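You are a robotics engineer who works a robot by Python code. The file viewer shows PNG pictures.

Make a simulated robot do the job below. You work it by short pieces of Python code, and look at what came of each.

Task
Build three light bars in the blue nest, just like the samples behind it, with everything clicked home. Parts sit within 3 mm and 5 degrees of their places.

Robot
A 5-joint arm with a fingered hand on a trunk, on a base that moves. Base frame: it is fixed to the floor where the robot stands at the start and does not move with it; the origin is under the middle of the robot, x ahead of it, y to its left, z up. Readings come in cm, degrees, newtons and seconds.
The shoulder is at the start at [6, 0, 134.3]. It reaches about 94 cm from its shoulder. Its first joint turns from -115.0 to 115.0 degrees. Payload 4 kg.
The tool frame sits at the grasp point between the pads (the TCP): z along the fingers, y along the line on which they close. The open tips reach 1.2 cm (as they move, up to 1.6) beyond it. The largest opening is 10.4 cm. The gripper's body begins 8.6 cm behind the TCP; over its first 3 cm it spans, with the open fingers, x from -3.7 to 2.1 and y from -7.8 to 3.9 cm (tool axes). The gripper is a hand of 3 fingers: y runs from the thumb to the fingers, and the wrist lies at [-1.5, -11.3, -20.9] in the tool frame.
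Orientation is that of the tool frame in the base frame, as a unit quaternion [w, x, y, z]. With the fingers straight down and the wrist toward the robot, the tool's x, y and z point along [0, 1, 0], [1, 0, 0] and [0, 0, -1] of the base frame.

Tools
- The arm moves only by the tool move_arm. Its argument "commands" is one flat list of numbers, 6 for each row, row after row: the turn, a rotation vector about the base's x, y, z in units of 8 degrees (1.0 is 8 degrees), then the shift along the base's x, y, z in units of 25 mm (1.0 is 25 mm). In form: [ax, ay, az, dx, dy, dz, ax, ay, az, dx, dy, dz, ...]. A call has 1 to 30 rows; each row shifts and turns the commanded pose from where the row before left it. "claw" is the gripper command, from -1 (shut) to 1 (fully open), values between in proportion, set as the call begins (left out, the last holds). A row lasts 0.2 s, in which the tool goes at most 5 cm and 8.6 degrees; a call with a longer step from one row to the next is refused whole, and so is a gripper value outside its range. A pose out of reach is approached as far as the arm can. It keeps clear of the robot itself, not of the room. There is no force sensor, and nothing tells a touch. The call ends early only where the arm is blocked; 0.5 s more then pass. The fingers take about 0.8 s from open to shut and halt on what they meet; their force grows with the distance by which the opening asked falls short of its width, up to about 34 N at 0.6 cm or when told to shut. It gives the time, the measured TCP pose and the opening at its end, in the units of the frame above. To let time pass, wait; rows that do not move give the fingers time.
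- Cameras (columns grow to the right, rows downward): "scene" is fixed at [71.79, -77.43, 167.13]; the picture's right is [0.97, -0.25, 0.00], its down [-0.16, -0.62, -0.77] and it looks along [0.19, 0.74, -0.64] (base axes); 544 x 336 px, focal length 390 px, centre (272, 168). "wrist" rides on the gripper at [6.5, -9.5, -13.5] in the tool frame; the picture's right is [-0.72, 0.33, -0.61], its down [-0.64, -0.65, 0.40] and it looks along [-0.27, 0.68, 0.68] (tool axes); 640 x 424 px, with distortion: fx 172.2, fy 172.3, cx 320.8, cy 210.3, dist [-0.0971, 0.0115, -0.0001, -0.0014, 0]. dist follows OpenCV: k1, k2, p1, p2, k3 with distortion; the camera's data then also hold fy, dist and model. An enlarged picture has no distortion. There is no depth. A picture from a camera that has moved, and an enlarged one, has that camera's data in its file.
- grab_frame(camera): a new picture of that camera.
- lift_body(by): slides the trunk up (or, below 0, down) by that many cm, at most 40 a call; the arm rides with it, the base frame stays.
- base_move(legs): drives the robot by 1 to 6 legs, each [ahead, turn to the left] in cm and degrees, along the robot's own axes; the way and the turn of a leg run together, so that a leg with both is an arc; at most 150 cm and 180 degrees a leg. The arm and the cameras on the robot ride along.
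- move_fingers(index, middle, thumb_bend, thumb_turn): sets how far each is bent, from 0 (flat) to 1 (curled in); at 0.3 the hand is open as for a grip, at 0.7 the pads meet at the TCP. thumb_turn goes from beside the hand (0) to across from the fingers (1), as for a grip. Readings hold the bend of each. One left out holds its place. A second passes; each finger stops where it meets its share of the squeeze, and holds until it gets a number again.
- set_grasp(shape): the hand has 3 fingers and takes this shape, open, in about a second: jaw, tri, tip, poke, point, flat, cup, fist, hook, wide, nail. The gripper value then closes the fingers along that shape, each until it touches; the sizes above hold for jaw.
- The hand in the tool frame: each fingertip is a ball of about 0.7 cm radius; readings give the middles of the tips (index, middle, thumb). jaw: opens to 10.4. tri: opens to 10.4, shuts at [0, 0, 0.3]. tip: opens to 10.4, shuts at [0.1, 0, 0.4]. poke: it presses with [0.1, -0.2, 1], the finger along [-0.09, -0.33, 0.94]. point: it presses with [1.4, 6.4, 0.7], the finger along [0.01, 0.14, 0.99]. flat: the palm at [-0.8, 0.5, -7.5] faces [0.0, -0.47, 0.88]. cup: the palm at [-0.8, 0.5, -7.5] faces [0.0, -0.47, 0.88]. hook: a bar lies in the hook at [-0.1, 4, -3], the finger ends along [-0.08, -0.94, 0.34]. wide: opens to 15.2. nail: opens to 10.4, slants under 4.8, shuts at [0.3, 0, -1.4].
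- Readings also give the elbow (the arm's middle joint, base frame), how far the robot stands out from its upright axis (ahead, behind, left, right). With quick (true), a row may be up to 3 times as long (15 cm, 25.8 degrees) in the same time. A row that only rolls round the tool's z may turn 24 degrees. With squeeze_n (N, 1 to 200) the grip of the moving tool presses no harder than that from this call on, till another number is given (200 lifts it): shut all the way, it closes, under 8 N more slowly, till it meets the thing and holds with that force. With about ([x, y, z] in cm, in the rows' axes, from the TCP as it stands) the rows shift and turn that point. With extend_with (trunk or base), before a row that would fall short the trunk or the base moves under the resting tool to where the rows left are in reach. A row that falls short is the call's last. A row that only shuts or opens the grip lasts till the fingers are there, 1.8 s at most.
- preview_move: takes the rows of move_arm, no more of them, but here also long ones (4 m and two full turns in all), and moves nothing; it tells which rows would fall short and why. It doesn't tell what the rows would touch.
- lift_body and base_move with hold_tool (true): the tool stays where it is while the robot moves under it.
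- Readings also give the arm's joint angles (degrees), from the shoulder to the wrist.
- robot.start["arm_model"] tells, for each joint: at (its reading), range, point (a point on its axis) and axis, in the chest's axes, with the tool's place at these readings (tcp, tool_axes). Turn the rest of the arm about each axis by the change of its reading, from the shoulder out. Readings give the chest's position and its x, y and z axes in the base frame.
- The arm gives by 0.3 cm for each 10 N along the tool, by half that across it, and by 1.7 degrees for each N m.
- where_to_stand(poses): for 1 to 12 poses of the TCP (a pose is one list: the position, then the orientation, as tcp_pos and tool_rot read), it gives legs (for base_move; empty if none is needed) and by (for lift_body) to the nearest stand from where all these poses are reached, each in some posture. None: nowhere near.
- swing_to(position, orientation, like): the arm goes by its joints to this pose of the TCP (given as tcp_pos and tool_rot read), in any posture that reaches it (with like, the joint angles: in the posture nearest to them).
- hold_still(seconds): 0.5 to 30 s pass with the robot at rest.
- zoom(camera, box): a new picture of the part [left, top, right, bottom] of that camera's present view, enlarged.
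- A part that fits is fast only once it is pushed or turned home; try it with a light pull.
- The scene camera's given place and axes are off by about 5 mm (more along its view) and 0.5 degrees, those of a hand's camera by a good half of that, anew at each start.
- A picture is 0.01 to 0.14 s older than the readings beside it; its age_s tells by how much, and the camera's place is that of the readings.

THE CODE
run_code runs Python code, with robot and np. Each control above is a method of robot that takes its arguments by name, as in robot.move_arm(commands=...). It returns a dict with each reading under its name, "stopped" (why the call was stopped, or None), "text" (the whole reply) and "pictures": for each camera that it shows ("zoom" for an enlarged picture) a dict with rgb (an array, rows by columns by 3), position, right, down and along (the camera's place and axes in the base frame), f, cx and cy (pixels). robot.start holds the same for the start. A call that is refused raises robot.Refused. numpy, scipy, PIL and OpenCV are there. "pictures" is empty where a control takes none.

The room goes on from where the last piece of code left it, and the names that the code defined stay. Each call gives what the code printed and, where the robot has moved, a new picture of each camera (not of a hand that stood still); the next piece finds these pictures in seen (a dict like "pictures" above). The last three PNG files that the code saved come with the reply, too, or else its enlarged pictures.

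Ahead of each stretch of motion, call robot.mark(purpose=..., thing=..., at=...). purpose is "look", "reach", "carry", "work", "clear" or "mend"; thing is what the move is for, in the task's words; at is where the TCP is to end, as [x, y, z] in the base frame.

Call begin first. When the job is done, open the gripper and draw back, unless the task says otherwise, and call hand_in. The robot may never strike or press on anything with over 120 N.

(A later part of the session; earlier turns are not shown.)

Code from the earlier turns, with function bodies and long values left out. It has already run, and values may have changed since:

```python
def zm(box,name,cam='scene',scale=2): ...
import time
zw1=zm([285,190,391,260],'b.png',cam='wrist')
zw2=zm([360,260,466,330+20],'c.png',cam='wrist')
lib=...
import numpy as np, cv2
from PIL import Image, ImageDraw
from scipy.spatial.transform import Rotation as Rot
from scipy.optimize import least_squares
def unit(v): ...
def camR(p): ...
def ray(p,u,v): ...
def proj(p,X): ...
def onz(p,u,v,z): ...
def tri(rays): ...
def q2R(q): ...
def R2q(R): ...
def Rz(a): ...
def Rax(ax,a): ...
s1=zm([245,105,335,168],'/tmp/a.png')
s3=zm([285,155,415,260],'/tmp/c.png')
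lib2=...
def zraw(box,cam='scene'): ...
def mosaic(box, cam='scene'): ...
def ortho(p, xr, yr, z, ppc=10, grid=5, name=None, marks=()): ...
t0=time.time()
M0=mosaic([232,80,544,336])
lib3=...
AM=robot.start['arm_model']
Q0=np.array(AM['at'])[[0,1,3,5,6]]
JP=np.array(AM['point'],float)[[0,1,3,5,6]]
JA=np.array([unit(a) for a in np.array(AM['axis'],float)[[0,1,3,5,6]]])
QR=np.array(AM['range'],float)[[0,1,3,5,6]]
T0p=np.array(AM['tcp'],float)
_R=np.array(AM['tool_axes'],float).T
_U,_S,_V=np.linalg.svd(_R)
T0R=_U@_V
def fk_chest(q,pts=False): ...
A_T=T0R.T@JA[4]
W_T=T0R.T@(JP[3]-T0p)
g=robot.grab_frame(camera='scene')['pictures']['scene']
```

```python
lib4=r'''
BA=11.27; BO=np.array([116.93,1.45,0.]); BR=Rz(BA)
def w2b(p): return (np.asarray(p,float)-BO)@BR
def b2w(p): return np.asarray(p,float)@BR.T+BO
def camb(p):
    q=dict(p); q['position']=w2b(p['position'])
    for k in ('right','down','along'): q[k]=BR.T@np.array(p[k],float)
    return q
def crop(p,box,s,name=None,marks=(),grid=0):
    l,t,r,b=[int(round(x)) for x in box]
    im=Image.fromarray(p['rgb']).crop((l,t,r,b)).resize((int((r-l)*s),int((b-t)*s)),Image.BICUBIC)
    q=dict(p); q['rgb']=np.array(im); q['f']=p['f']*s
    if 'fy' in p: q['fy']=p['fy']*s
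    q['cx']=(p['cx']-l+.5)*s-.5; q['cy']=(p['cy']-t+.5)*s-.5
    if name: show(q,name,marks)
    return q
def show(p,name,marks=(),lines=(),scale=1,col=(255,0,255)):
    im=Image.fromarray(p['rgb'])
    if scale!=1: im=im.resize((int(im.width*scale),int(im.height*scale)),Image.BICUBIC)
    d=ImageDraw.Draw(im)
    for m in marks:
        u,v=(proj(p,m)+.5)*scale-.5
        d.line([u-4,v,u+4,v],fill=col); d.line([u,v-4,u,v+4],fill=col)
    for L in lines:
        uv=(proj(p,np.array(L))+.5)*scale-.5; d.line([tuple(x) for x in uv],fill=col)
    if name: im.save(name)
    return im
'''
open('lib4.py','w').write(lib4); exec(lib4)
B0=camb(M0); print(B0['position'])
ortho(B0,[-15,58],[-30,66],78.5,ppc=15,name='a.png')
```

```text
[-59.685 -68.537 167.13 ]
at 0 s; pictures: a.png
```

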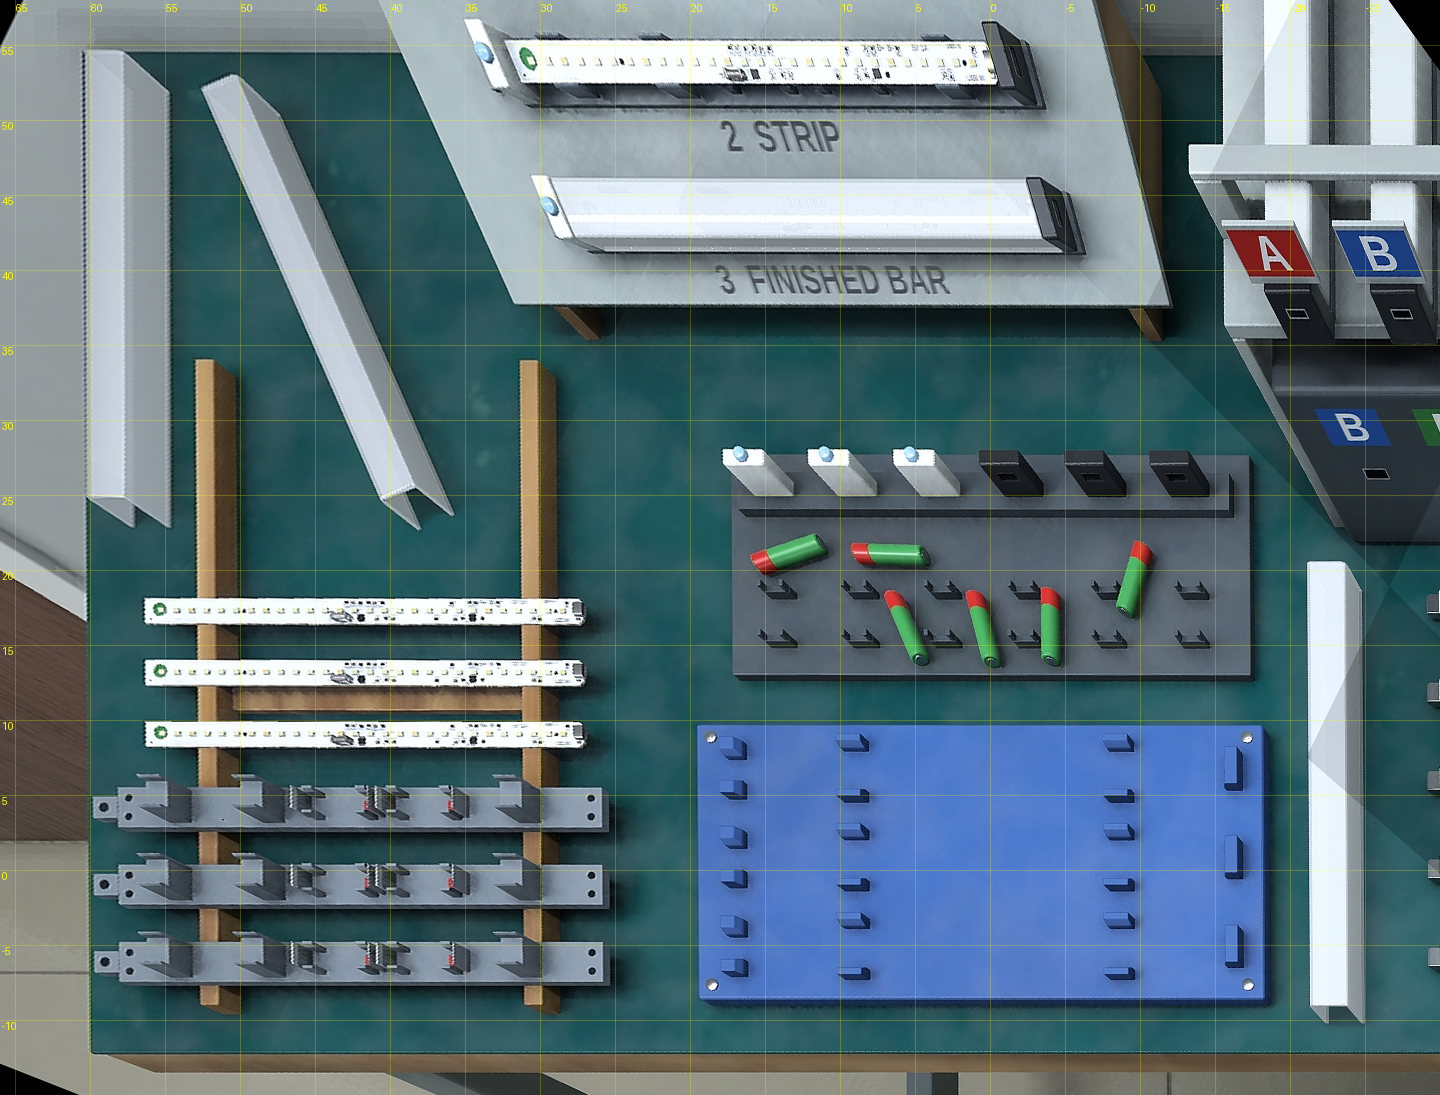

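```python
lib5=r'''
LOG=[]
class S: pass
st=S()
def upd(r):
    st.r=r
    st.p=w2b(r['tcp_pos']); st.R=BR.T@q2R(r['tool_rot'])
    x,y,h=r['robot x, y, heading']; c=w2b([x,y,0]); st.base=np.array([c[0],c[1],h-BA])
    st.cp=w2b(r['chest position']); C=BR.T@np.array(r['chest axes'],float).T; U,_,V=np.linalg.svd(C); st.cR=U@V
    st.q=np.array(r['joint angles'],float)[[0,1,3,5,6]]
    st.sh=st.cp+st.cR@np.array([6.,-0.02,0]); st.gap=r['finger_gap']; st.tips=np.array(r['fingertips'],float)
    LOG.append({k:v for k,v in r.items() if k not in('pictures','text')})
    return r
def pr_of(R):
    a=R@A_T; 
    return a
_p,_Rn=fk_chest([0,60,60,23,0])   # roll 0, pitch 53
def R0(p,r): return Rax([0,1,0],p-53.)@_Rn@Rax(A_T,r)
def feas(pos,p,r,sh=None):
    sh=st.sh if sh is None else sh
    R=R0(p,r); off=-(R@W_T)[1]
    d=np.asarray(pos)[:2]-sh[:2]; yaw=np.degrees(np.arctan2(d[1],d[0])-np.arcsin(off/np.linalg.norm(d)))
    return Rz(yaw)@R,yaw
def cur_pr(): return st.q[1]+st.q[2]+st.q[3]-90, st.q[4]
def rotv(Ra,Rb): return np.degrees(Rot.from_matrix(Ra@Rb.T).as_rotvec())
def fit_pr(pos,Rd,W=None,sh=None,x0=None):
    # best pitch, roll for a wanted orientation; W weighs the error (bench axes)
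    W=np.eye(3) if W is None else (np.diag(W) if np.ndim(W)==1 else W)
    best=None
    for x in ([x0] if x0 is not None else [(53,0),(40,60),(40,-60),(127,160),(127,-160)]):
        s=least_squares(lambda x:W@rotv(feas(pos,x[0],x[1],sh)[0],Rd),x,bounds=([-30,-171.5],[170,171.5]))
        if best is None or s.cost<best.cost-1e-9: best=s
    return best.x,rotv(feas(pos,*best.x,sh)[0],Rd)
def ikq(pos,p,r,sh=None,head=None):
    sh=st.sh if sh is None else sh; head=st.base[2] if head is None else head
    R,yaw=feas(pos,p,r,sh); w=np.asarray(pos)+R@W_T-sh
    x=w[0]*np.cos(np.radians(yaw))+w[1]*np.sin(np.radians(yaw)); z=w[2]; L1,L2=34.14,35.66
    D=np.hypot(x,z); c=(D*D-L1*L1-L2*L2)/(2*L1*L2)
    if c>1: return None,D
    e=np.degrees(np.arccos(c)); up=np.degrees(np.arctan2(x,z))-np.degrees(np.arctan2(L2*np.sin(np.radians(e)),L1+L2*np.cos(np.radians(e))))
    q2=up-6.27; q4=e+12.3
    return np.array([((head-yaw+180)%360)-180,q2,q4,p+90-q2-q4,r]),D
def Rgrip(az,theta=0,rho=0):
    # closing line (thumb->fingers) at azimuth az; theta: lean about it (+: tool +x side low); rho: fingers' side low
    B=np.array([[0,1,0],[1,0,0],[0,0,-1.]]).T
    return Rz(az)@Rax([0,1,0],rho)@Rax([1,0,0],-theta)@B
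def drive_pose(b,legs):
    x,y,h=b
    for a,t in legs:
        tr=np.radians(t); hr=np.radians(h); ch=a*np.sinc(tr/2/np.pi)
        x+=ch*np.cos(hr+tr/2); y+=ch*np.sin(hr+tr/2); h+=t
    return np.array([x,y,h])
def status():
    print('tcp',st.p,'pr',np.array(cur_pr()),'q',st.q,'gap',st.gap,'base',st.base,'sh',st.sh,'t',st.r['clock'],'stopped',st.r['stopped'])
def mark(purpose,thing,at): robot.mark(purpose=purpose,thing=thing,at=[round(float(v),1) for v in b2w(at)])
'''
open('lib5.py','w').write(lib5); exec(lib5)
upd(robot.start); status()
R,yaw=feas(st.p,*cur_pr()); print(rotv(R,st.R),yaw, ikq(st.p,*cur_pr()))
print(Rgrip(0,30).T, fit_pr([0,0,80],Rgrip(38,36),sh=np.array([-50,0,110])))
s=least_squares(lambda x:drive_pose(st.base,[(x[0],0),(x[1],90-st.base[2])])[:2]-[-49,33.5],[30,40]); print(s.x)
```

```text
tcp [-74.012  38.456 102.13 ] pr [24.4  2.5] q [-36.2  58.5 146.3 -90.4   2.5] gap 10.36 base [-114.925   21.546  -11.27 ] sh [-109.104   20.212  134.18 ] t 0.0 stopped None
[ 0.103 -0.09  -0.083] 25.053116720152744 (array([-36.323,  58.348, 146.21 , -90.159,   2.5  ]), np.float64(27.3591638315304))
[[ 0.     0.866 -0.5  ]
 [ 1.     0.     0.   ]
 [ 0.    -0.5   -0.866]] (array([ 40.264, -49.089]), array([0.984, 0.033, 1.05 ]))
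[42.13  36.384]
at 0 s; pictures: none, as the robot has not moved
```

```python
mark('reach','light bar base',[-7,40,90])
upd(robot.base_move(legs=[[42.1,0],[36.4,101.3]])); status(); print(st.r['text'])
```

```text
tcp [-72.649  70.518 102.16 ] pr [24.4  2.5] q [-36.3  58.5 146.4 -90.5   2.5] gap 10.36 base [-48.276  33.898  90.23 ] sh [-47.891  39.918 134.279] t 7.1 stopped None
clock: 7.1
tcp_pos: [31.9, 56.41, 102.16]
tool_rot: [-0.115, -0.378, 0.892, 0.22]
finger_gap: 10.36
shape: jaw
bend: [0.3, 0.3, 0.3, 0.97]
fingertips: [[0.55, 5.8, 0.26], [-1.14, 5.87, 0.47], [-0.04, -5.93, 0.14]]
joint angles: [-36.3, 58.5, 0.0, 146.4, 0.0, -90.5, 2.5]
elbow: [39.1, 51.72, 148.94]
trunk travel left (down, up): [-85.6, 13.4]
robot x, y, heading: [62.96, 25.26, 101.5]
stands out: [43.1, 28.6, 32.6, 32.6]
chest position: [63.31, 25.35, 134.28]
chest axes: [[-0.1948, 0.9808, -0.0002], [-0.9808, -0.1948, -0.0003], [-0.0003, 0.0001, 1.0]]
cut short: leg 2
at 7 s; pictures: scene, wrist
```

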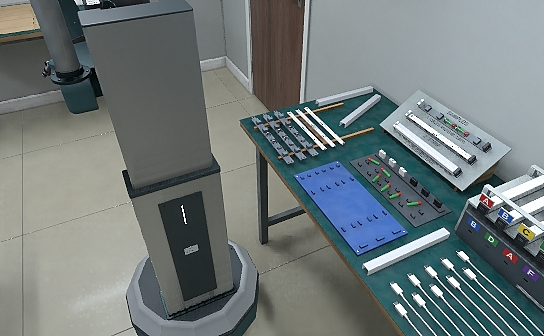

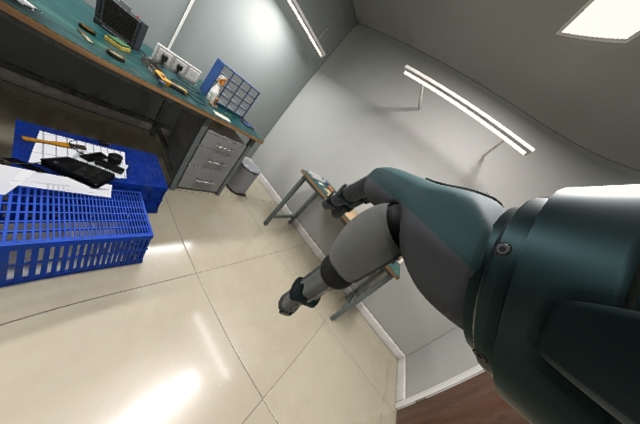

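```python
lib6=r'''
def plan(wps,v=4.0,w=7.5,cyl=False,vend=None,start=None,blend=1.5,acc=1.6):
    # wps: (pos,p,r[,vmax]) ; returns list of (pos,R)
    p0,r0=cur_pr(); P0=st.p if start is None else start
    X=[np.r_[P0,p0,r0]]; V=[]
    for wp in wps:
        X.append(np.r_[wp[0],wp[1],wp[2]]); V.append(wp[3] if len(wp)>3 else v)
    X=np.array(X,float); sh=st.sh
    if cyl:
        d=X[:,:2]-sh[:2]; a=np.arctan2(d[:,1],d[:,0]); h=np.radians(st.base[2]); a=(a-h+np.pi)%(2*np.pi)-np.pi+h
        X[:,0]=np.linalg.norm(d,axis=1); X[:,1]=a
    def pose(x):
        pos=np.array([sh[0]+x[0]*np.cos(x[1]),sh[1]+x[0]*np.sin(x[1]),x[2]]) if cyl else x[:3].copy()
        return pos,feas(pos,x[3],x[4])[0]
    D=[X[0]]; Vs=[V[0]]
    for i in range(len(X)-1):
        a,b=pose(X[i]),pose(X[i+1]); mid=pose((X[i]+X[i+1])/2)
        L=max(np.linalg.norm(mid[0]-a[0])+np.linalg.norm(b[0]-mid[0]),(np.linalg.norm(rotv(mid[1],a[1]))+np.linalg.norm(rotv(b[1],mid[1])))/2)
        n=max(2,int(L/0.25))
        for k in range(1,n+1): D.append(X[i]+(X[i+1]-X[i])*k/n); Vs.append(V[i])
    D=np.array(D); Vs=np.array(Vs)
    if blend and len(X)>2:
        k=min(int(blend/0.25),len(D)-2)
        if k>0:
            E=np.vstack([2*D[0]-D[k:0:-1],D,2*D[-1]-D[-2:-k-2:-1]])
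            D=np.array([E[i:i+2*k+1].mean(0) for i in range(len(D))])
    PS=[pose(x) for x in D]
    ds=np.array([max(np.linalg.norm(PS[i+1][0]-PS[i][0]),np.linalg.norm(rotv(PS[i+1][1],PS[i][1]))*v/w,1e-6) for i in range(len(PS)-1)])
    sp=Vs.astype(float).copy(); sp[0]=min(sp[0],1.0); sp[-1]=min(sp[-1],0.6 if vend is None else vend)
    for i in range(len(ds)): sp[i+1]=min(sp[i+1],np.sqrt(sp[i]**2+2*acc*ds[i]))
    for i in range(len(ds)-1,-1,-1): sp[i]=min(sp[i],np.sqrt(sp[i+1]**2+2*acc*ds[i]))
    t=np.r_[0,np.cumsum(ds/((sp[1:]+sp[:-1])/2))]; n=max(1,int(np.ceil(t[-1]-1e-6)))
    out=[]
    for k in range(1,n+1):
        tk=t[-1]*k/n; x=np.array([np.interp(tk,t,D[:,j]) for j in range(5)]); out.append(pose(x)+(x[3],x[4]))
    return out
def rows(PS,p=None,R=None):
    p=st.p if p is None else p; R=st.R if R is None else R; c=[]
    for ps in PS:
        c+=list(BR@rotv(ps[1],R)/8)+list(BR@(ps[0]-p)/2.5); p,R=ps[0],ps[1]
    return [round(float(x),5) for x in c]
def check(PS):
    ok=True
    for i,ps in enumerate(PS):
        q,D=ikq(ps[0],ps[2],ps[3])
        if q is None or np.any(q<QR[:,0]) or np.any(q>QR[:,1]): print('row',i,'infeasible',q,D); ok=False; break
    return ok
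def go(wps,claw=None,squeeze=None,dry=False,hold=0,force=False,**kw):
    PS=plan(wps,**kw); ok=check(PS); c=rows(PS)+[0.]*6*hold
    if dry:
        print(len(PS),'rows',ok,robot.preview_move(commands=c[:180])['text']); return PS
    if not ok and not force: raise RuntimeError('infeasible')
    a={}
    if claw is not None: a['claw']=float(claw)
    if squeeze is not None: a['squeeze_n']=float(squeeze)
    for k in range(0,len(c),180):
        r=upd(robot.move_arm(commands=c[k:k+180],**a))
        if r['stopped']: break
    print('go %d rows: tcp'%len(PS),st.p,'err',st.p-PS[-1][0],rotv(st.R,PS[-1][1]),'gap',st.gap,'stop',st.r['stopped'])
    extra=[l for l in st.r['text'].split('\n') if l.split(':')[0] not in('clock','tcp_pos','tool_rot','finger_gap','shape','bend','fingertips','joint angles','elbow','trunk travel left (down, up)','robot x, y, heading','stands out','chest position','chest axes')]
    if extra: print(extra)
    return PS
'''
open('lib6.py','w').write(lib6); exec(lib6)
S1=camb(seen['scene'])
for uv,z in (((168,318),28),((236,289),28),((153,270),28),((256,275),28),((128,295),28)): print(onz(S1,*uv,z))
PS=go([([-14,46,122],45,0)],cyl=True,v=4.6,w=8.2,dry=True)
```

```text
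[-61.659  17.767  28.   ]
[-33.706  18.076  28.   ]
[-61.859  41.938  28.   ]
[-23.7   20.59  28.  ]
[-73.543  34.459  28.   ]
row 0 infeasible [-33.919  57.431 147.054 -89.669   2.45 ] 26.886054444651894
20 rows False would fall short: row 2, 3, 4, 5, 6, 7, 8, 9, 10, 11, 12, 13, 14, 15, 16, 17, 18, 19, 20 (row 2: joint 3 at its end (1 is at the shoulder); short by 3.3 cm and 4.0 degrees; the last pose is in reach with the trunk moved by -50.0 cm; with extend_with the robot looks for a place from which the rows are in reach)
fingertips at the last pose, as now bent (base frame): [[99.5, 46.3, 122.5], [100.2, 44.7, 122.4], [88.7, 42.0, 121.0]]
at 7 s; pictures: scene, wrist
```

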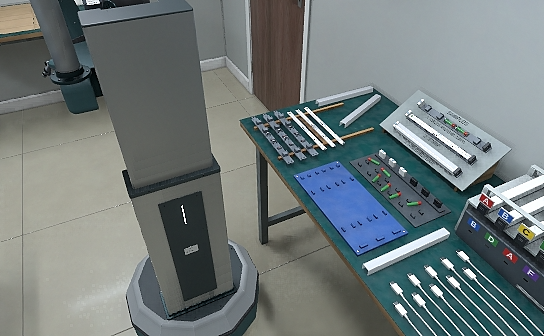

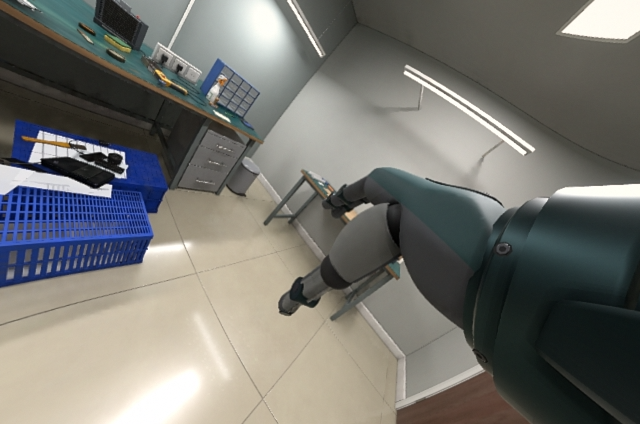

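```python
PS=go([([-3,46,121],40,0)],cyl=True,v=4.6,w=8.2,dry=True)
if check(PS):
    go([([-3,46,121],40,0)],cyl=True,v=4.6,w=8.2)
    upd(robot.lift_body(by=-22)); status()
```

```text
row 1 infeasible [-29.067  54.951 147.411 -87.025   2.35 ] 26.685744560498314
22 rows False would fall short: row 2, 3, 4, 5, 6, 7, 8, 9, 10, 11, 12, 13, 14, 15, 16, 17, 18, 19, 20, 21, 22 (row 2: joint 3 at its end (1 is at the shoulder); short by 2.4 cm and 3.0 degrees; another posture of the arm reaches the last pose; with extend_with the robot looks for a place from which the rows are in reach)
fingertips at the last pose, as now bent (base frame): [[110.3, 48.2, 122.0], [110.9, 46.7, 122.0], [99.6, 44.3, 119.5]]
row 1 infeasible [-29.067  54.951 147.411 -87.025   2.35 ] 26.685744560498314
at 7 s; pictures: scene, wrist
```

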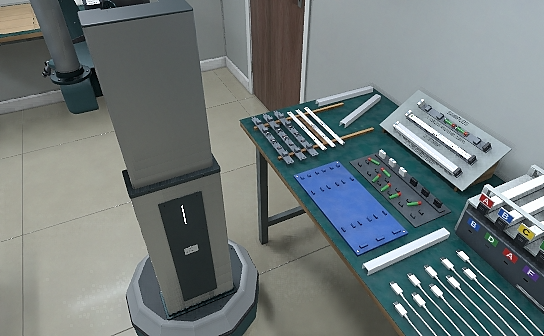

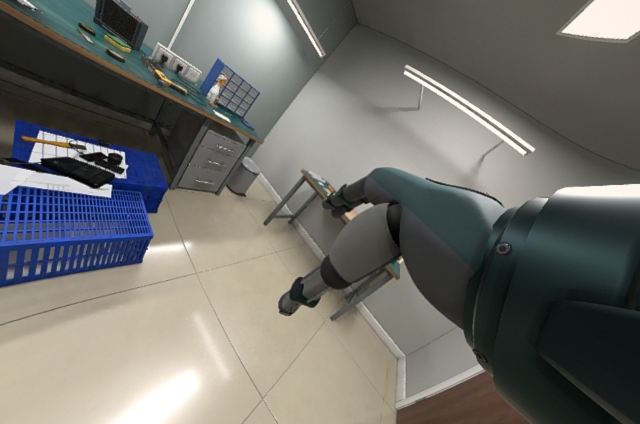

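```python
a=np.radians(90); W=[([st.sh[0]+45*np.cos(a),st.sh[1]+45*np.sin(a),107],31,1.5),([-2,46,121],42,0)]
PS=plan(W,cyl=True,v=4.6,w=8.2,blend=6)
if check(PS):
    go(W,cyl=True,v=4.6,w=8.2,blend=6)
    upd(robot.lift_body(by=-22)); status()
```

```text
go 24 rows: tcp [ -1.962  46.031 121.08 ] err [0.038 0.031 0.08 ] [0.071 0.246 0.13 ] gap 10.36 stop None
["joints allow a turn about the tool's z of: [0.0, 0.0]"]
tcp [-1.915 45.909 99.04 ] pr [42.2  0.1] q [ 84.1   9.1 138.2 -15.1   0.1] gap 10.36 base [-48.276  33.898  90.33 ] sh [-47.952  39.777 112.46 ] t 15.5 stopped None
at 16 s; pictures: scene, wrist
```

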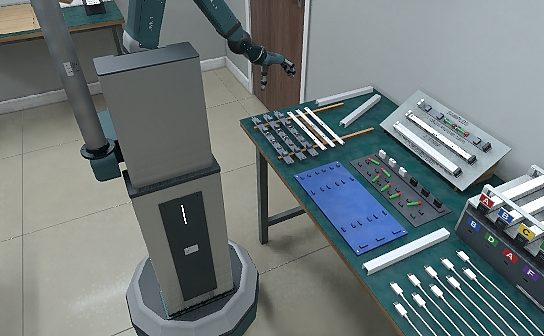

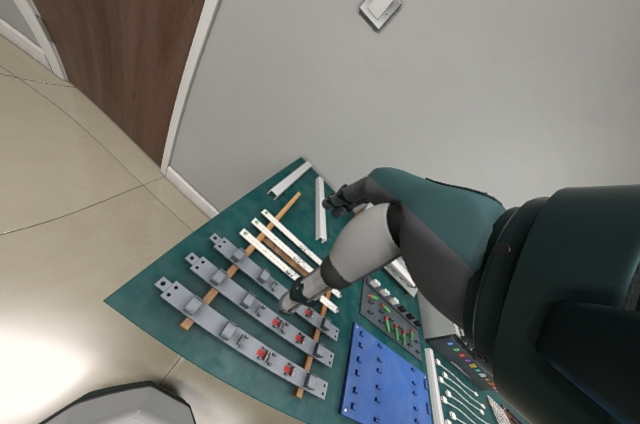

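```python
lib7=r'''
VIEWS={}
def wshot(name,box,k=4):
    # undistorted composite of enlarged wrist pictures, in the bench frame
    l,t,r,b=box; W=640/k; H=424/k; zs=[]
    nx=max(1,int(np.ceil((r-l-6)/(W-6)))); ny=max(1,int(np.ceil((b-t-6)/(H-6))))
    for y in np.linspace(t,max(t,b-H),ny):
        for x in np.linspace(l,max(l,r-W),nx):
            x=min(x,640-W); y=min(y,424-H); zs.append(zraw([x,y,x+W,y+H],'wrist'))
    f=172.2*k
    ex=np.array([[(-z['cx'])/z['f'],(-z['cy'])/z['f'],(640-z['cx'])/z['f'],(424-z['cy'])/z['f']] for z in zs])
    x0,y0,x1,y1=ex[:,0].min(),ex[:,1].min(),ex[:,2].max(),ex[:,3].max()
    out={kk:zs[0][kk] for kk in('position','right','down','along')}; out.update(f=f,cx=-x0*f,cy=-y0*f)
    img=np.zeros((int((y1-y0)*f),int((x1-x0)*f),3),np.uint8); best=np.zeros(img.shape[:2],np.float32)
    yy,xx=np.mgrid[0:424,0:640]; wt=np.minimum(np.minimum(xx,639-xx),np.minimum(yy,423-yy)).astype(np.float32)
    for z in zs:
        s=f/z['f']; M=np.array([[s,0,out['cx']-s*z['cx']],[0,s,out['cy']-s*z['cy']]])
        w=cv2.warpAffine(z['rgb'],M,(img.shape[1],img.shape[0]),flags=cv2.INTER_CUBIC); m=cv2.warpAffine(wt,M,(img.shape[1],img.shape[0]))
        sel=m>best; img[sel]=w[sel]; best[sel]=m[sel]
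    out['rgb']=img; out=camb(out); out.update(tp=st.p.copy(),tR=st.R.copy(),tips=st.tips.copy(),cam='wrist')
    VIEWS[name]=out; return out
def sshot(name,box):
    out=camb(mosaic(box)); out.update(tp=st.p.copy(),tR=st.R.copy(),tips=st.tips.copy(),cam='scene'); VIEWS[name]=out; return out
def tipsw(v=None):
    return (st.p+st.tips@st.R.T) if v is None else v['tp']+v['tips']@v['tR'].T
'''
open('lib7.py','w').write(lib7); exec(lib7)
B0['cam']='scene'; VIEWS['s0']=B0
w1=wshot('w1',[140,150,480,424],4); print(w1['rgb'].shape,w1['position'])
show(w1,'a.png',tipsw())
s1=sshot('s1',[235,45,325,100]); show(s1,'b.png',tipsw(),scale=2)
```

```text
(1356, 1843, 3) [-14.468  51.174 110.52 ]
at 16 s; pictures: a.png, b.png
```

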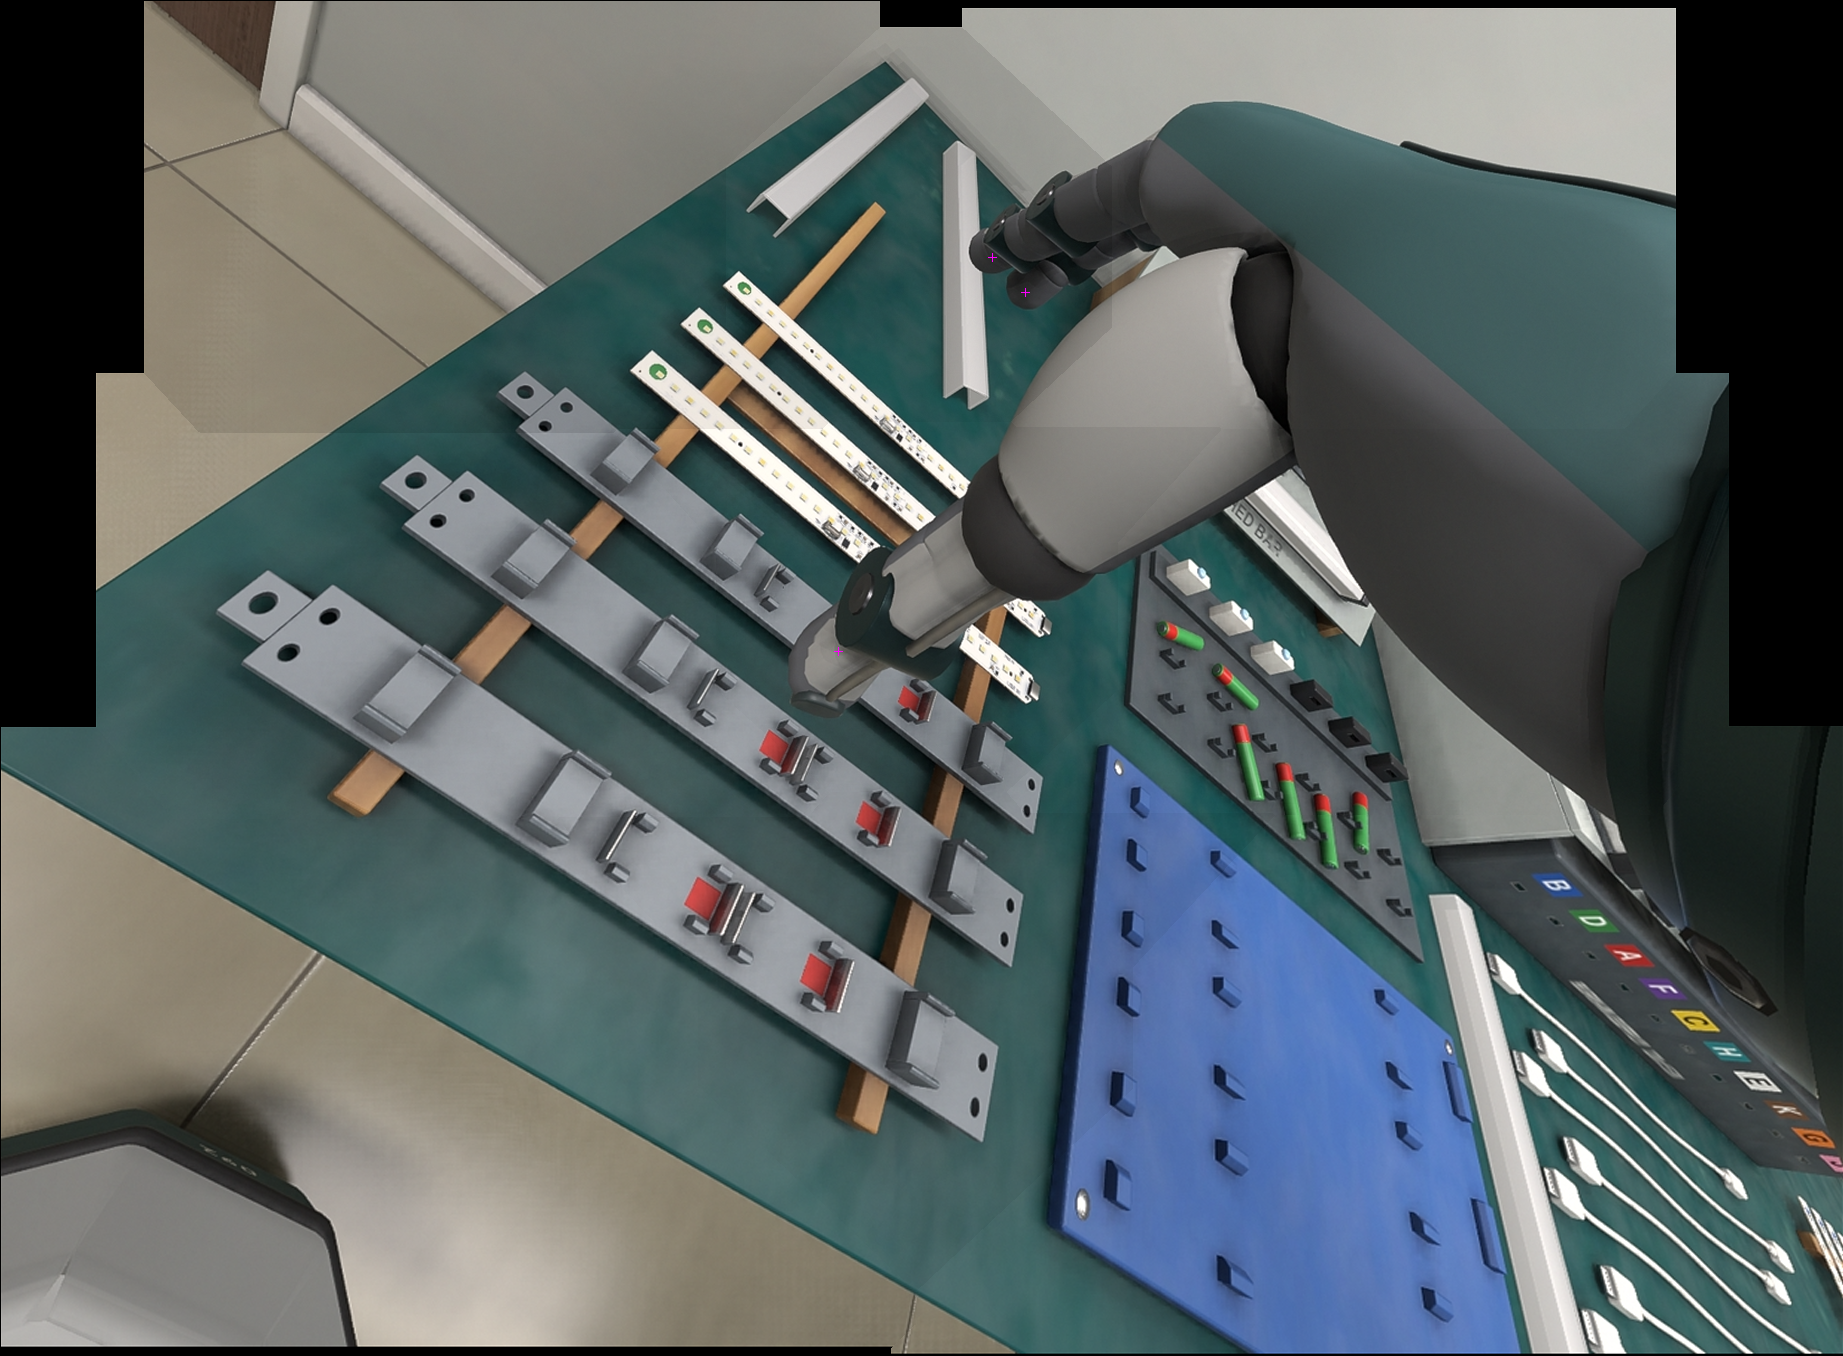

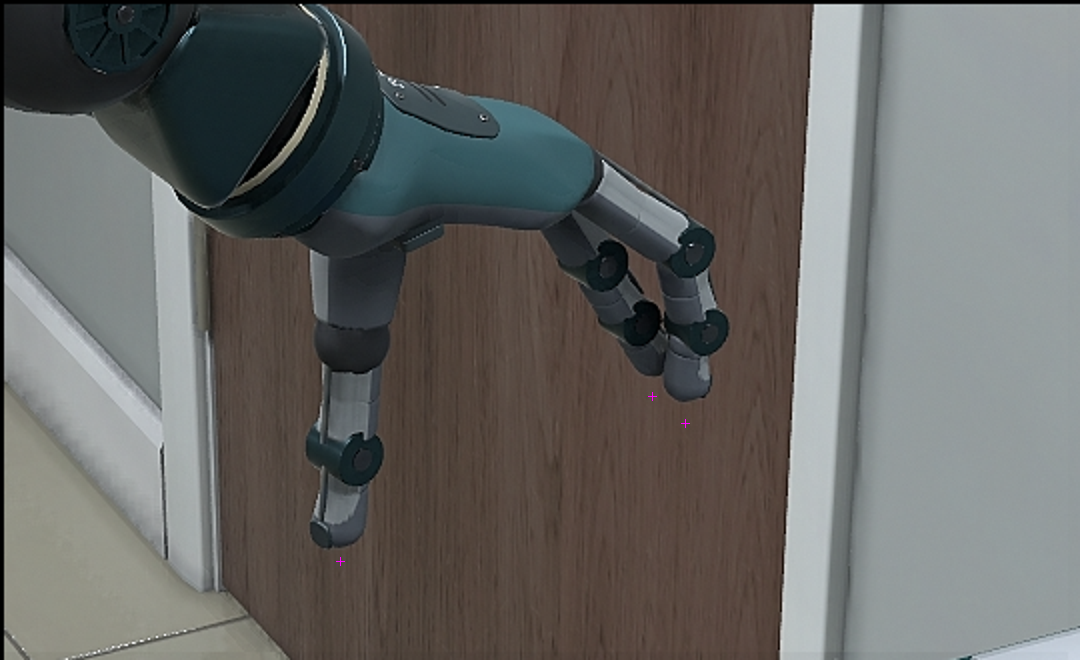

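```python
lib8=r'''
OBS={}   # (view,landmark)->(uv,sigma px)
def blob(p,uv,rad,kind='dark'):
    u,v=uv; R=int(rad*2.2)+3; x0,y0=int(round(u))-R,int(round(v))-R
    if x0<0 or y0<0 or x0+2*R+1>p['rgb'].shape[1] or y0+2*R+1>p['rgb'].shape[0]: return None
    a=p['rgb'][y0:y0+2*R+1,x0:x0+2*R+1].astype(np.float32); K=4
    a=cv2.resize(a,None,fx=K,fy=K,interpolation=cv2.INTER_CUBIC)
    if kind=='dark': g=-a.mean(2)
    elif kind=='green': g=a[...,1]-a[...,0]*.5-a[...,2]*.5-.3*a.mean(2)
    elif kind=='screw': g=a[...,0]-a[...,2]
    elif kind=='red': g=a[...,0]-a[...,1]
    elif kind=='blue': g=a[...,2]-a[...,0]
    yy,xx=np.mgrid[:g.shape[0],:g.shape[1]]; cu,cv_=(u-x0+.5)*K-.5,(v-y0+.5)*K-.5; rr=np.hypot(xx-cu,yy-cv_)/K
    hi=np.percentile(g[rr<rad*1.2],85); lo=np.median(g[(rr>rad*1.2)&(rr<rad*1.9)])
    if hi-lo<12: return None
    m=(g>lo+(hi-lo)*.45).astype(np.uint8); n,lab,stt,cen=cv2.connectedComponentsWithStats(m)
    best=None
    for i in range(1,n):
        if stt[i,4]<(rad*K)**2*.25: continue
        d=np.hypot(*(cen[i]-[cu,cv_]))
        if best is None or d<best[0]: best=(d,i)
    if best is None or best[0]>rad*K*1.5: return None
    s=stt[best[1]]
    if s[0]==0 or s[1]==0 or s[0]+s[2]>=m.shape[1] or s[1]+s[3]>=m.shape[0]: return None
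    c=cv2.convexHull(np.argwhere(lab==best[1])[:,::-1].astype(np.int32)); Mo=cv2.moments(c)
    return np.array([(Mo['m10']/Mo['m00']+.5)/K-.5+x0,(Mo['m01']/Mo['m00']+.5)/K-.5+y0])
def sheet(items,name,R=16,s=3,ncol=12):
    ims=[]
    for p,uv,lab in items:
        im=Image.fromarray(p['rgb']).transform((2*R*s,2*R*s),Image.AFFINE,(1/s,0,uv[0]+.5-R,0,1/s,uv[1]+.5-R),Image.BICUBIC)
        d=ImageDraw.Draw(im); c=R*s; d.line([c-3,c,c+3,c],fill=(255,0,255)); d.line([c,c-3,c,c+3],fill=(255,0,255)); d.text((1,1),lab,fill=(255,255,0)); ims.append(im)
    n=len(ims); W=2*R*s; out=Image.new('RGB',(W*min(n,ncol),W*((n+ncol-1)//ncol)))
    for i,im in enumerate(ims): out.paste(im,((i%ncol)*W,(i//ncol)*W))
    out.save(name)
'''
open('lib8.py','w').write(lib8); exec(lib8)
G={'w1':dict(b0T=(263,603),b0L1=(288,652),b0L2=(328,616),b0R1=(975,1107),b0R2=(983,1062),b1T=(415,481),b1L1=(438,520),b1L2=(467,495),b1R1=(1004,939),b1R2=(1010,905),b2T=(525,391),b2L1=(545,426),b2L2=(566,407),b2R1=(1026,810),b2R2=(1031,785),g0=(657,372),g1=(705,326),g2=(744,288),n1=(1082,1203),n2=(1118,768),n3=(1448,1048)),
's0':dict(b0T=(128,225),b0L1=(130,240),b0L2=(147,235),b0R1=(339,493),b0R2=(357,488),b1T=(196,208),b1L1=(197,222),b1L2=(213,217),b1R1=(413,469),b1R2=(430,463),b2T=(260,190),b2L1=(263,204),b2L2=(279,199),b2R1=(486,446),b2R2=(503,440),g0=(349,199),g1=(400,185),g2=(450,172),n1=(390.5,576),n2=(631.5,495.5),n3=(1032,908),n4=(757.5,1027))}
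KIND=lambda n:{'b':'dark','g':'green','n':'screw'}[n[0]]
it=[]
for vn,g in G.items():
    for n,uv in g.items():
        rad={'w1':9,'s0':4}[vn]*(1.4 if n[0] in 'gn' or n[-1]=='T' else 1)
        r=blob(VIEWS[vn],uv,rad,KIND(n))
        if r is None: print('fail',vn,n); continue
        OBS[vn,n]=(r,0.5); it.append((VIEWS[vn],r,n))
sheet(it,'a.png')
# the start pictures of the wrist camera and the hand
p0=w2b(robot.start['tcp_pos']); R0_=BR.T@q2R(robot.start['tool_rot'])
for n,z in (('w0a',zw1),('w0b',zw2)):
    v=camb(z); v.update(tp=p0,tR=R0_,tips=np.array(robot.start['fingertips']),cam='wrist',pose='w0'); VIEWS[n]=v
zt=wshot('w1t',[315,178,421,248],6); zt['pose']='w1'; crop(zt,[20,70,260,230],4,'b.png',tipsw())
zt2=wshot('w1u',[255,265,361,335],6); zt2['pose']='w1'; crop(zt2,[100,80,400,340],3,'c.png',tipsw())
```

```text
fail w1 g1
fail w1 g2
fail w1 n2
at 16 s; pictures: a.png, b.png, c.png
```

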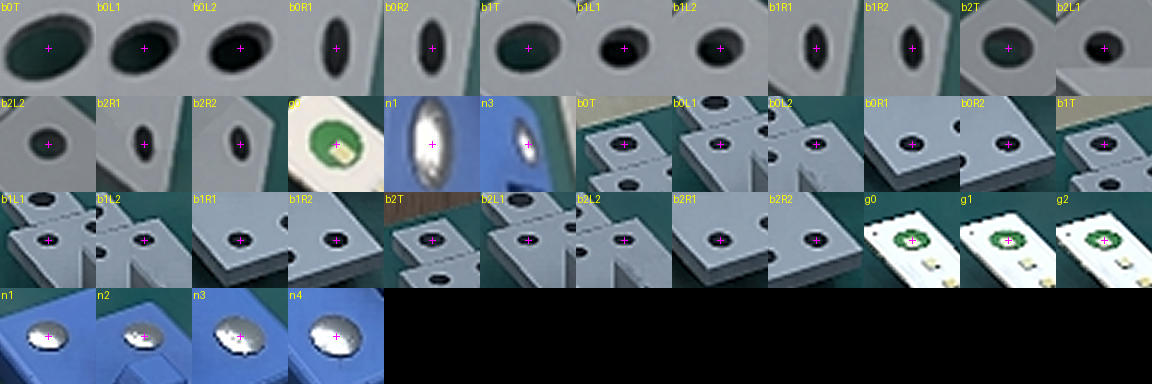

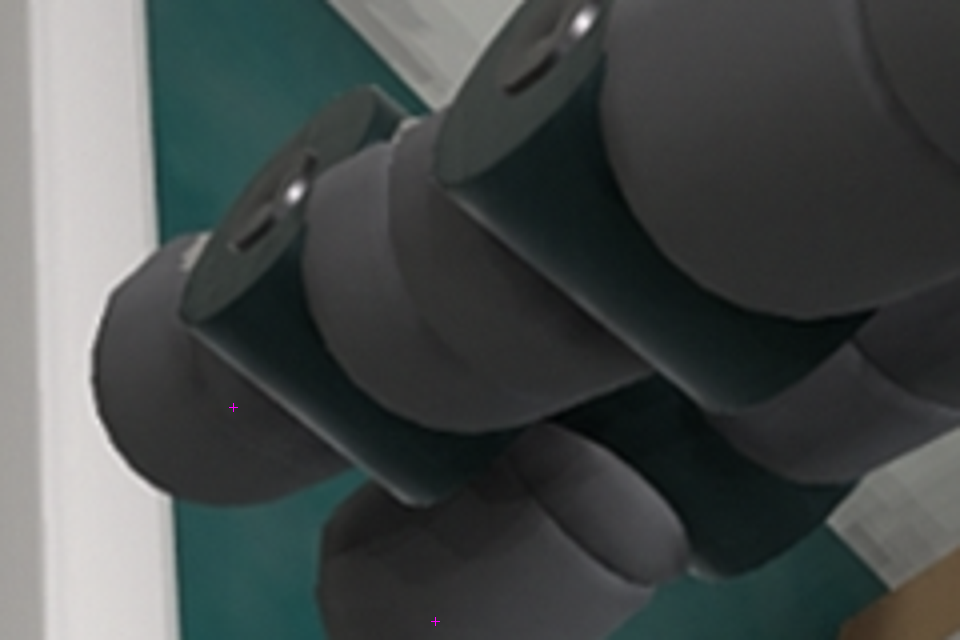

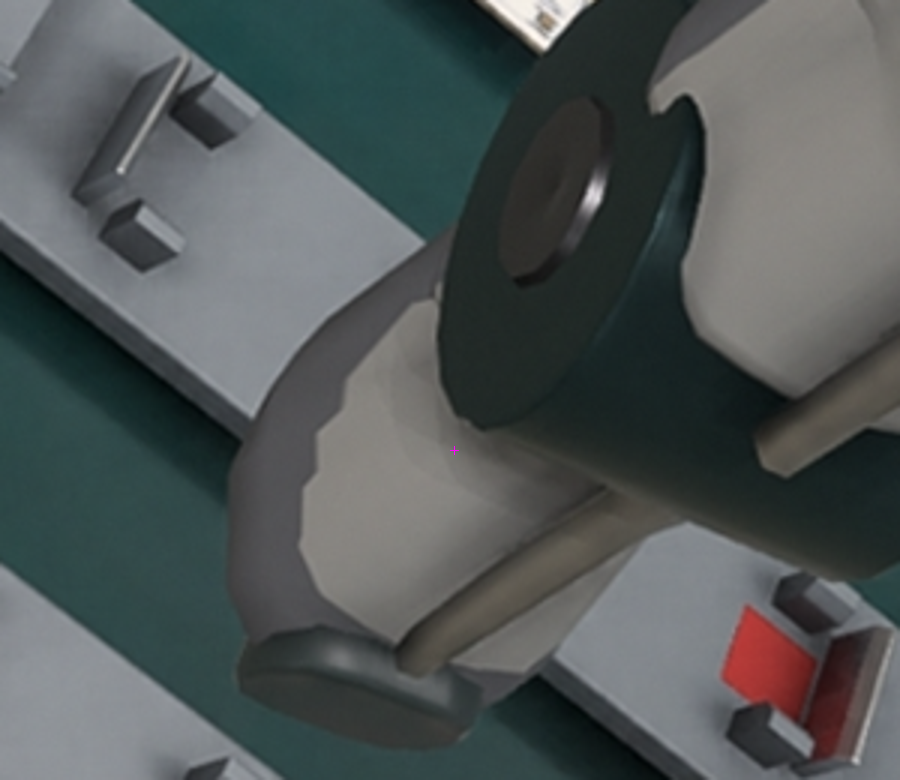

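```python
lib9=r'''
CAL={'scene':np.zeros(6),'wrist':np.zeros(6)}; DP={}; LM={}; TIPOBS=[]
def apply_cal(v,cal,dp=None):
    R=camR(v); o=np.array(v['position'],float)
    if v['cam']=='scene':
        o2=o+cal[:3]; R2=Rot.from_rotvec(np.radians(cal[3:])).as_matrix()@R
        return o2,R2
    tR,tp=v['tR'],v['tp']; oc=tR.T@(o-tp)+cal[:3]; Rc=Rot.from_rotvec(np.radians(cal[3:])).as_matrix()@tR.T@R
    if dp is not None: tp=tp+dp[:3]; tR=Rot.from_rotvec(np.radians(dp[3:])).as_matrix()@tR
    return tp+tR@oc,tR@Rc
def C(v,usedp=True):
    # calibrated copy of a view
    n=v if isinstance(v,str) else None
    if n: v=VIEWS[n]
    dp=DP.get(v.get('pose',n)) if usedp else None
    o,R=apply_cal(v,CAL[v['cam']],dp); q=dict(v); q.update(position=o,right=R[:,0],down=R[:,1],along=R[:,2])
    if dp is not None and v['cam']=='wrist': q['tp']=v['tp']+dp[:3]; q['tR']=Rot.from_rotvec(np.radians(dp[3:])).as_matrix()@v['tR']
    return q
def _pj(v,o,R,X):
    c=(X-o)@R; return c[...,:2]/c[...,2:]*v['f']+[v['cx'],v['cy']]
def bundle(extra=None,sp=0.05,sr=0.1,verbose=True):
    from collections import Counter,defaultdict
    cnt=defaultdict(set)
    for (vn,n) in OBS: cnt[n].add(VIEWS[vn].get('pose',vn) if VIEWS[vn]['cam']=='wrist' else 's')
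    L=sorted(n for n in cnt if len(cnt[n])>1); li={n:i for i,n in enumerate(L)}
    byv=defaultdict(list)
    for (vn,n),(uv,s) in OBS.items():
        if n in li: byv[vn].append((li[n],uv,s))
    byv={k:(np.array([a[0] for a in x]),np.array([a[1] for a in x]),np.array([a[2] for a in x])) for k,x in byv.items()}
    P=sorted({VIEWS[vn].get('pose',vn) for vn in byv if VIEWS[vn]['cam']=='wrist'}); pi={n:i for i,n in enumerate(P)}
    X0=np.array([LM[n] if n in LM else tri([ray(C(vn),*uv) for (vn,m),(uv,s) in OBS.items() if m==n])[0] for n in L])
    x0=np.r_[CAL['scene'],CAL['wrist'],np.ravel([DP.get(n,np.zeros(6)) for n in P]),X0.ravel()]
    def res(x,lab=None):
        cal={'scene':x[:6],'wrist':x[6:12]}; dp=x[12:12+6*len(P)].reshape(-1,6); X=x[12+6*len(P):].reshape(-1,3); r=[]
        for vn,(ii,uv,s) in byv.items():
            v=VIEWS[vn]; o,R=apply_cal(v,cal[v['cam']],dp[pi[v.get('pose',vn)]] if v['cam']=='wrist' else None)
            e=(_pj(v,o,R,X[ii])-uv)/s[:,None]; r.append(e.ravel())
            if lab is not None: lab+= [(vn,L[i],ee*ss) for i,ee,ss in zip(ii,e,s)]
        for vn,k,uv,s in TIPOBS:
            v=VIEWS[vn]; o,R=apply_cal(v,cal[v['cam']]); e=(_pj(v,o,R,tipsw(v)[k])-uv)/s; r.append(e)
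            if lab is not None: lab.append((vn,'tip%d'%k,e*s))
        r+=[x[:3]/.6,x[3:6]/.5,x[6:9]/.25,x[9:12]/.3,(dp/[sp,sp,sp,sr,sr,sr]).ravel()]
        if extra: r.append(extra({n:X[i] for n,i in li.items()}))
        return np.concatenate(r)
    s=least_squares(res,x0,loss='soft_l1',f_scale=2.5); x=s.x
    CAL['scene']=x[:6].copy(); CAL['wrist']=x[6:12].copy()
    for n in P: DP[n]=x[12+6*pi[n]:18+6*pi[n]].copy()
    for n in L: LM[n]=x[12+6*len(P):].reshape(-1,3)[li[n]].copy()
    sd=np.sqrt(np.diag(np.linalg.inv(s.jac.T@s.jac))); lab=[]; res(x,lab)
    if verbose:
        print('scene',x[:6],sd[:6]); print('wrist',x[6:12],sd[6:12]); print('lm sd',sd[12+6*len(P):].reshape(-1,3).mean(0))
        for n in P: print(' ',n,DP[n])
        print('rms px',np.sqrt(np.mean([e@e for a,b,e in lab if not b.startswith('tip')])))
        for a,b,e in lab:
            if np.hypot(*e)>2 or b.startswith('tip'): print('  ',a,b,e)
def tosrc(q,p,uv):
    # pixel in crop q -> pixel in its source p
    return (np.array(uv,float)-[q['cx'],q['cy']])*p['f']/q['f']+[p['cx'],p['cy']]
'''
open('lib9.py','w').write(lib9); exec(lib9)
for n,uv in dict(b0T=(259,246),b1T=(298,235),b2T=(336,224)).items(): OBS['w0a',n]=(np.array(uv)/2-.25,1.0)
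OBS['w0b','n4']=(np.array([554,503])/2-.25,1.0)
for n,uv in dict(g1=(705,326),g2=(744,288),n2=(1118,768)).items():
    r=blob(VIEWS['w1'],uv,7,KIND(n)); print(n,r)
    if r is not None: OBS['w1',n]=(r,.7)
OBS['w1','tc']=(np.array([885.,62]),1.5); 
OBS['w0a','tf']=(np.array([132,229])/2-.25,1.0); OBS['s0','tf']=(np.array([44.,241]),1.0)
q=crop(zt,[20,70,260,230],4); TIPOBS.append(('w1t',0,tosrc(q,zt,(222,372)),3))
q=crop(zt2,[100,80,400,340],3); TIPOBS.append(('w1u',2,tosrc(q,zt2,(432,495)),6))
for k,uv in enumerate([(645,355),(687,378),(342,522)]): TIPOBS.append(('s1',k,np.array(uv)/2-.25,2))
bundle()
for n in sorted(LM): print(n,LM[n])
```

```text
g1 [704.595 325.845]
g2 [744.035 287.803]
n2 [1118.679  767.278]
scene [-0.008 -0.282 -0.184 -0.322  0.184  0.017] [0.372 0.407 0.476 0.182 0.181 0.159]
wrist [-0.189  0.262  0.303  0.053 -0.011  0.194] [0.065 0.071 0.09  0.131 0.185 0.14 ]
lm sd [0.107 0.123 0.138]
  w0 [ 0.     0.003  0.001 -0.004 -0.014  0.027]
  w1 [-0.005 -0.004 -0.008  0.     0.018 -0.032]
rms px 0.16985466885058884
   w1t tip0 [0.997 1.772]
   w1u tip2 [-1.243 -5.335]
   s1 tip0 [ 2.868 -0.065]
   s1 tip1 [-1.423  1.883]
   s1 tip2 [-1.383 -0.746]
b0L1 [-8.354 53.478 79.681]
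b0L2 [-7.15  53.483 79.677]
b0R1 [-8.216 23.645 79.642]
b0R2 [-7.016 23.647 79.64 ]
b0T [-7.759 55.082 79.674]
b1L1 [-3.345 53.499 79.675]
b1L2 [-2.139 53.505 79.671]
b1R1 [-3.207 23.659 79.642]
b1R2 [-2.003 23.667 79.641]
b1T [-2.743 55.108 79.656]
b2L1 [ 1.683 53.534 79.659]
b2L2 [ 2.898 53.542 79.647]
b2R1 [ 1.808 23.677 79.642]
b2R2 [ 3.015 23.678 79.64 ]
b2T [ 2.284 55.142 79.651]
g0 [ 7.432 51.964 79.282]
g1 [11.448 51.982 79.281]
g2 [15.458 52.001 79.281]
n1 [-8.684 16.533 78.977]
n2 [ 7.567 16.582 78.981]
n3 [  7.706 -18.522  78.962]
n4 [ -8.47  -18.491  78.823]
tf [-12.738  58.452  77.856]
at 16 s; pictures: none, as the robot has not moved
```

```python
wa=wshot('w1a',[160,270,330,410],6); wa['pose']='w1'
c=C('w1a')
def around(p,X,half,s,name=None,marks=(),hv=None):
    u,v=proj(p,X); hv=hv or half
    return crop(p,[u-half,v-hv,u+half,v+hv],s,name,marks)
qa=around(c,[-7.7,43,80.5],190,3,'a.png',hv=150)
qb=around(C('s0'),[-7.7,41,80.5],70,8,'b.png',hv=62)
ortho(c,[-10,0],[22,57],79.66,ppc=42,grid=1,name='c.png')
```

```text
at 16 s; pictures: a.png, b.png, c.png
```

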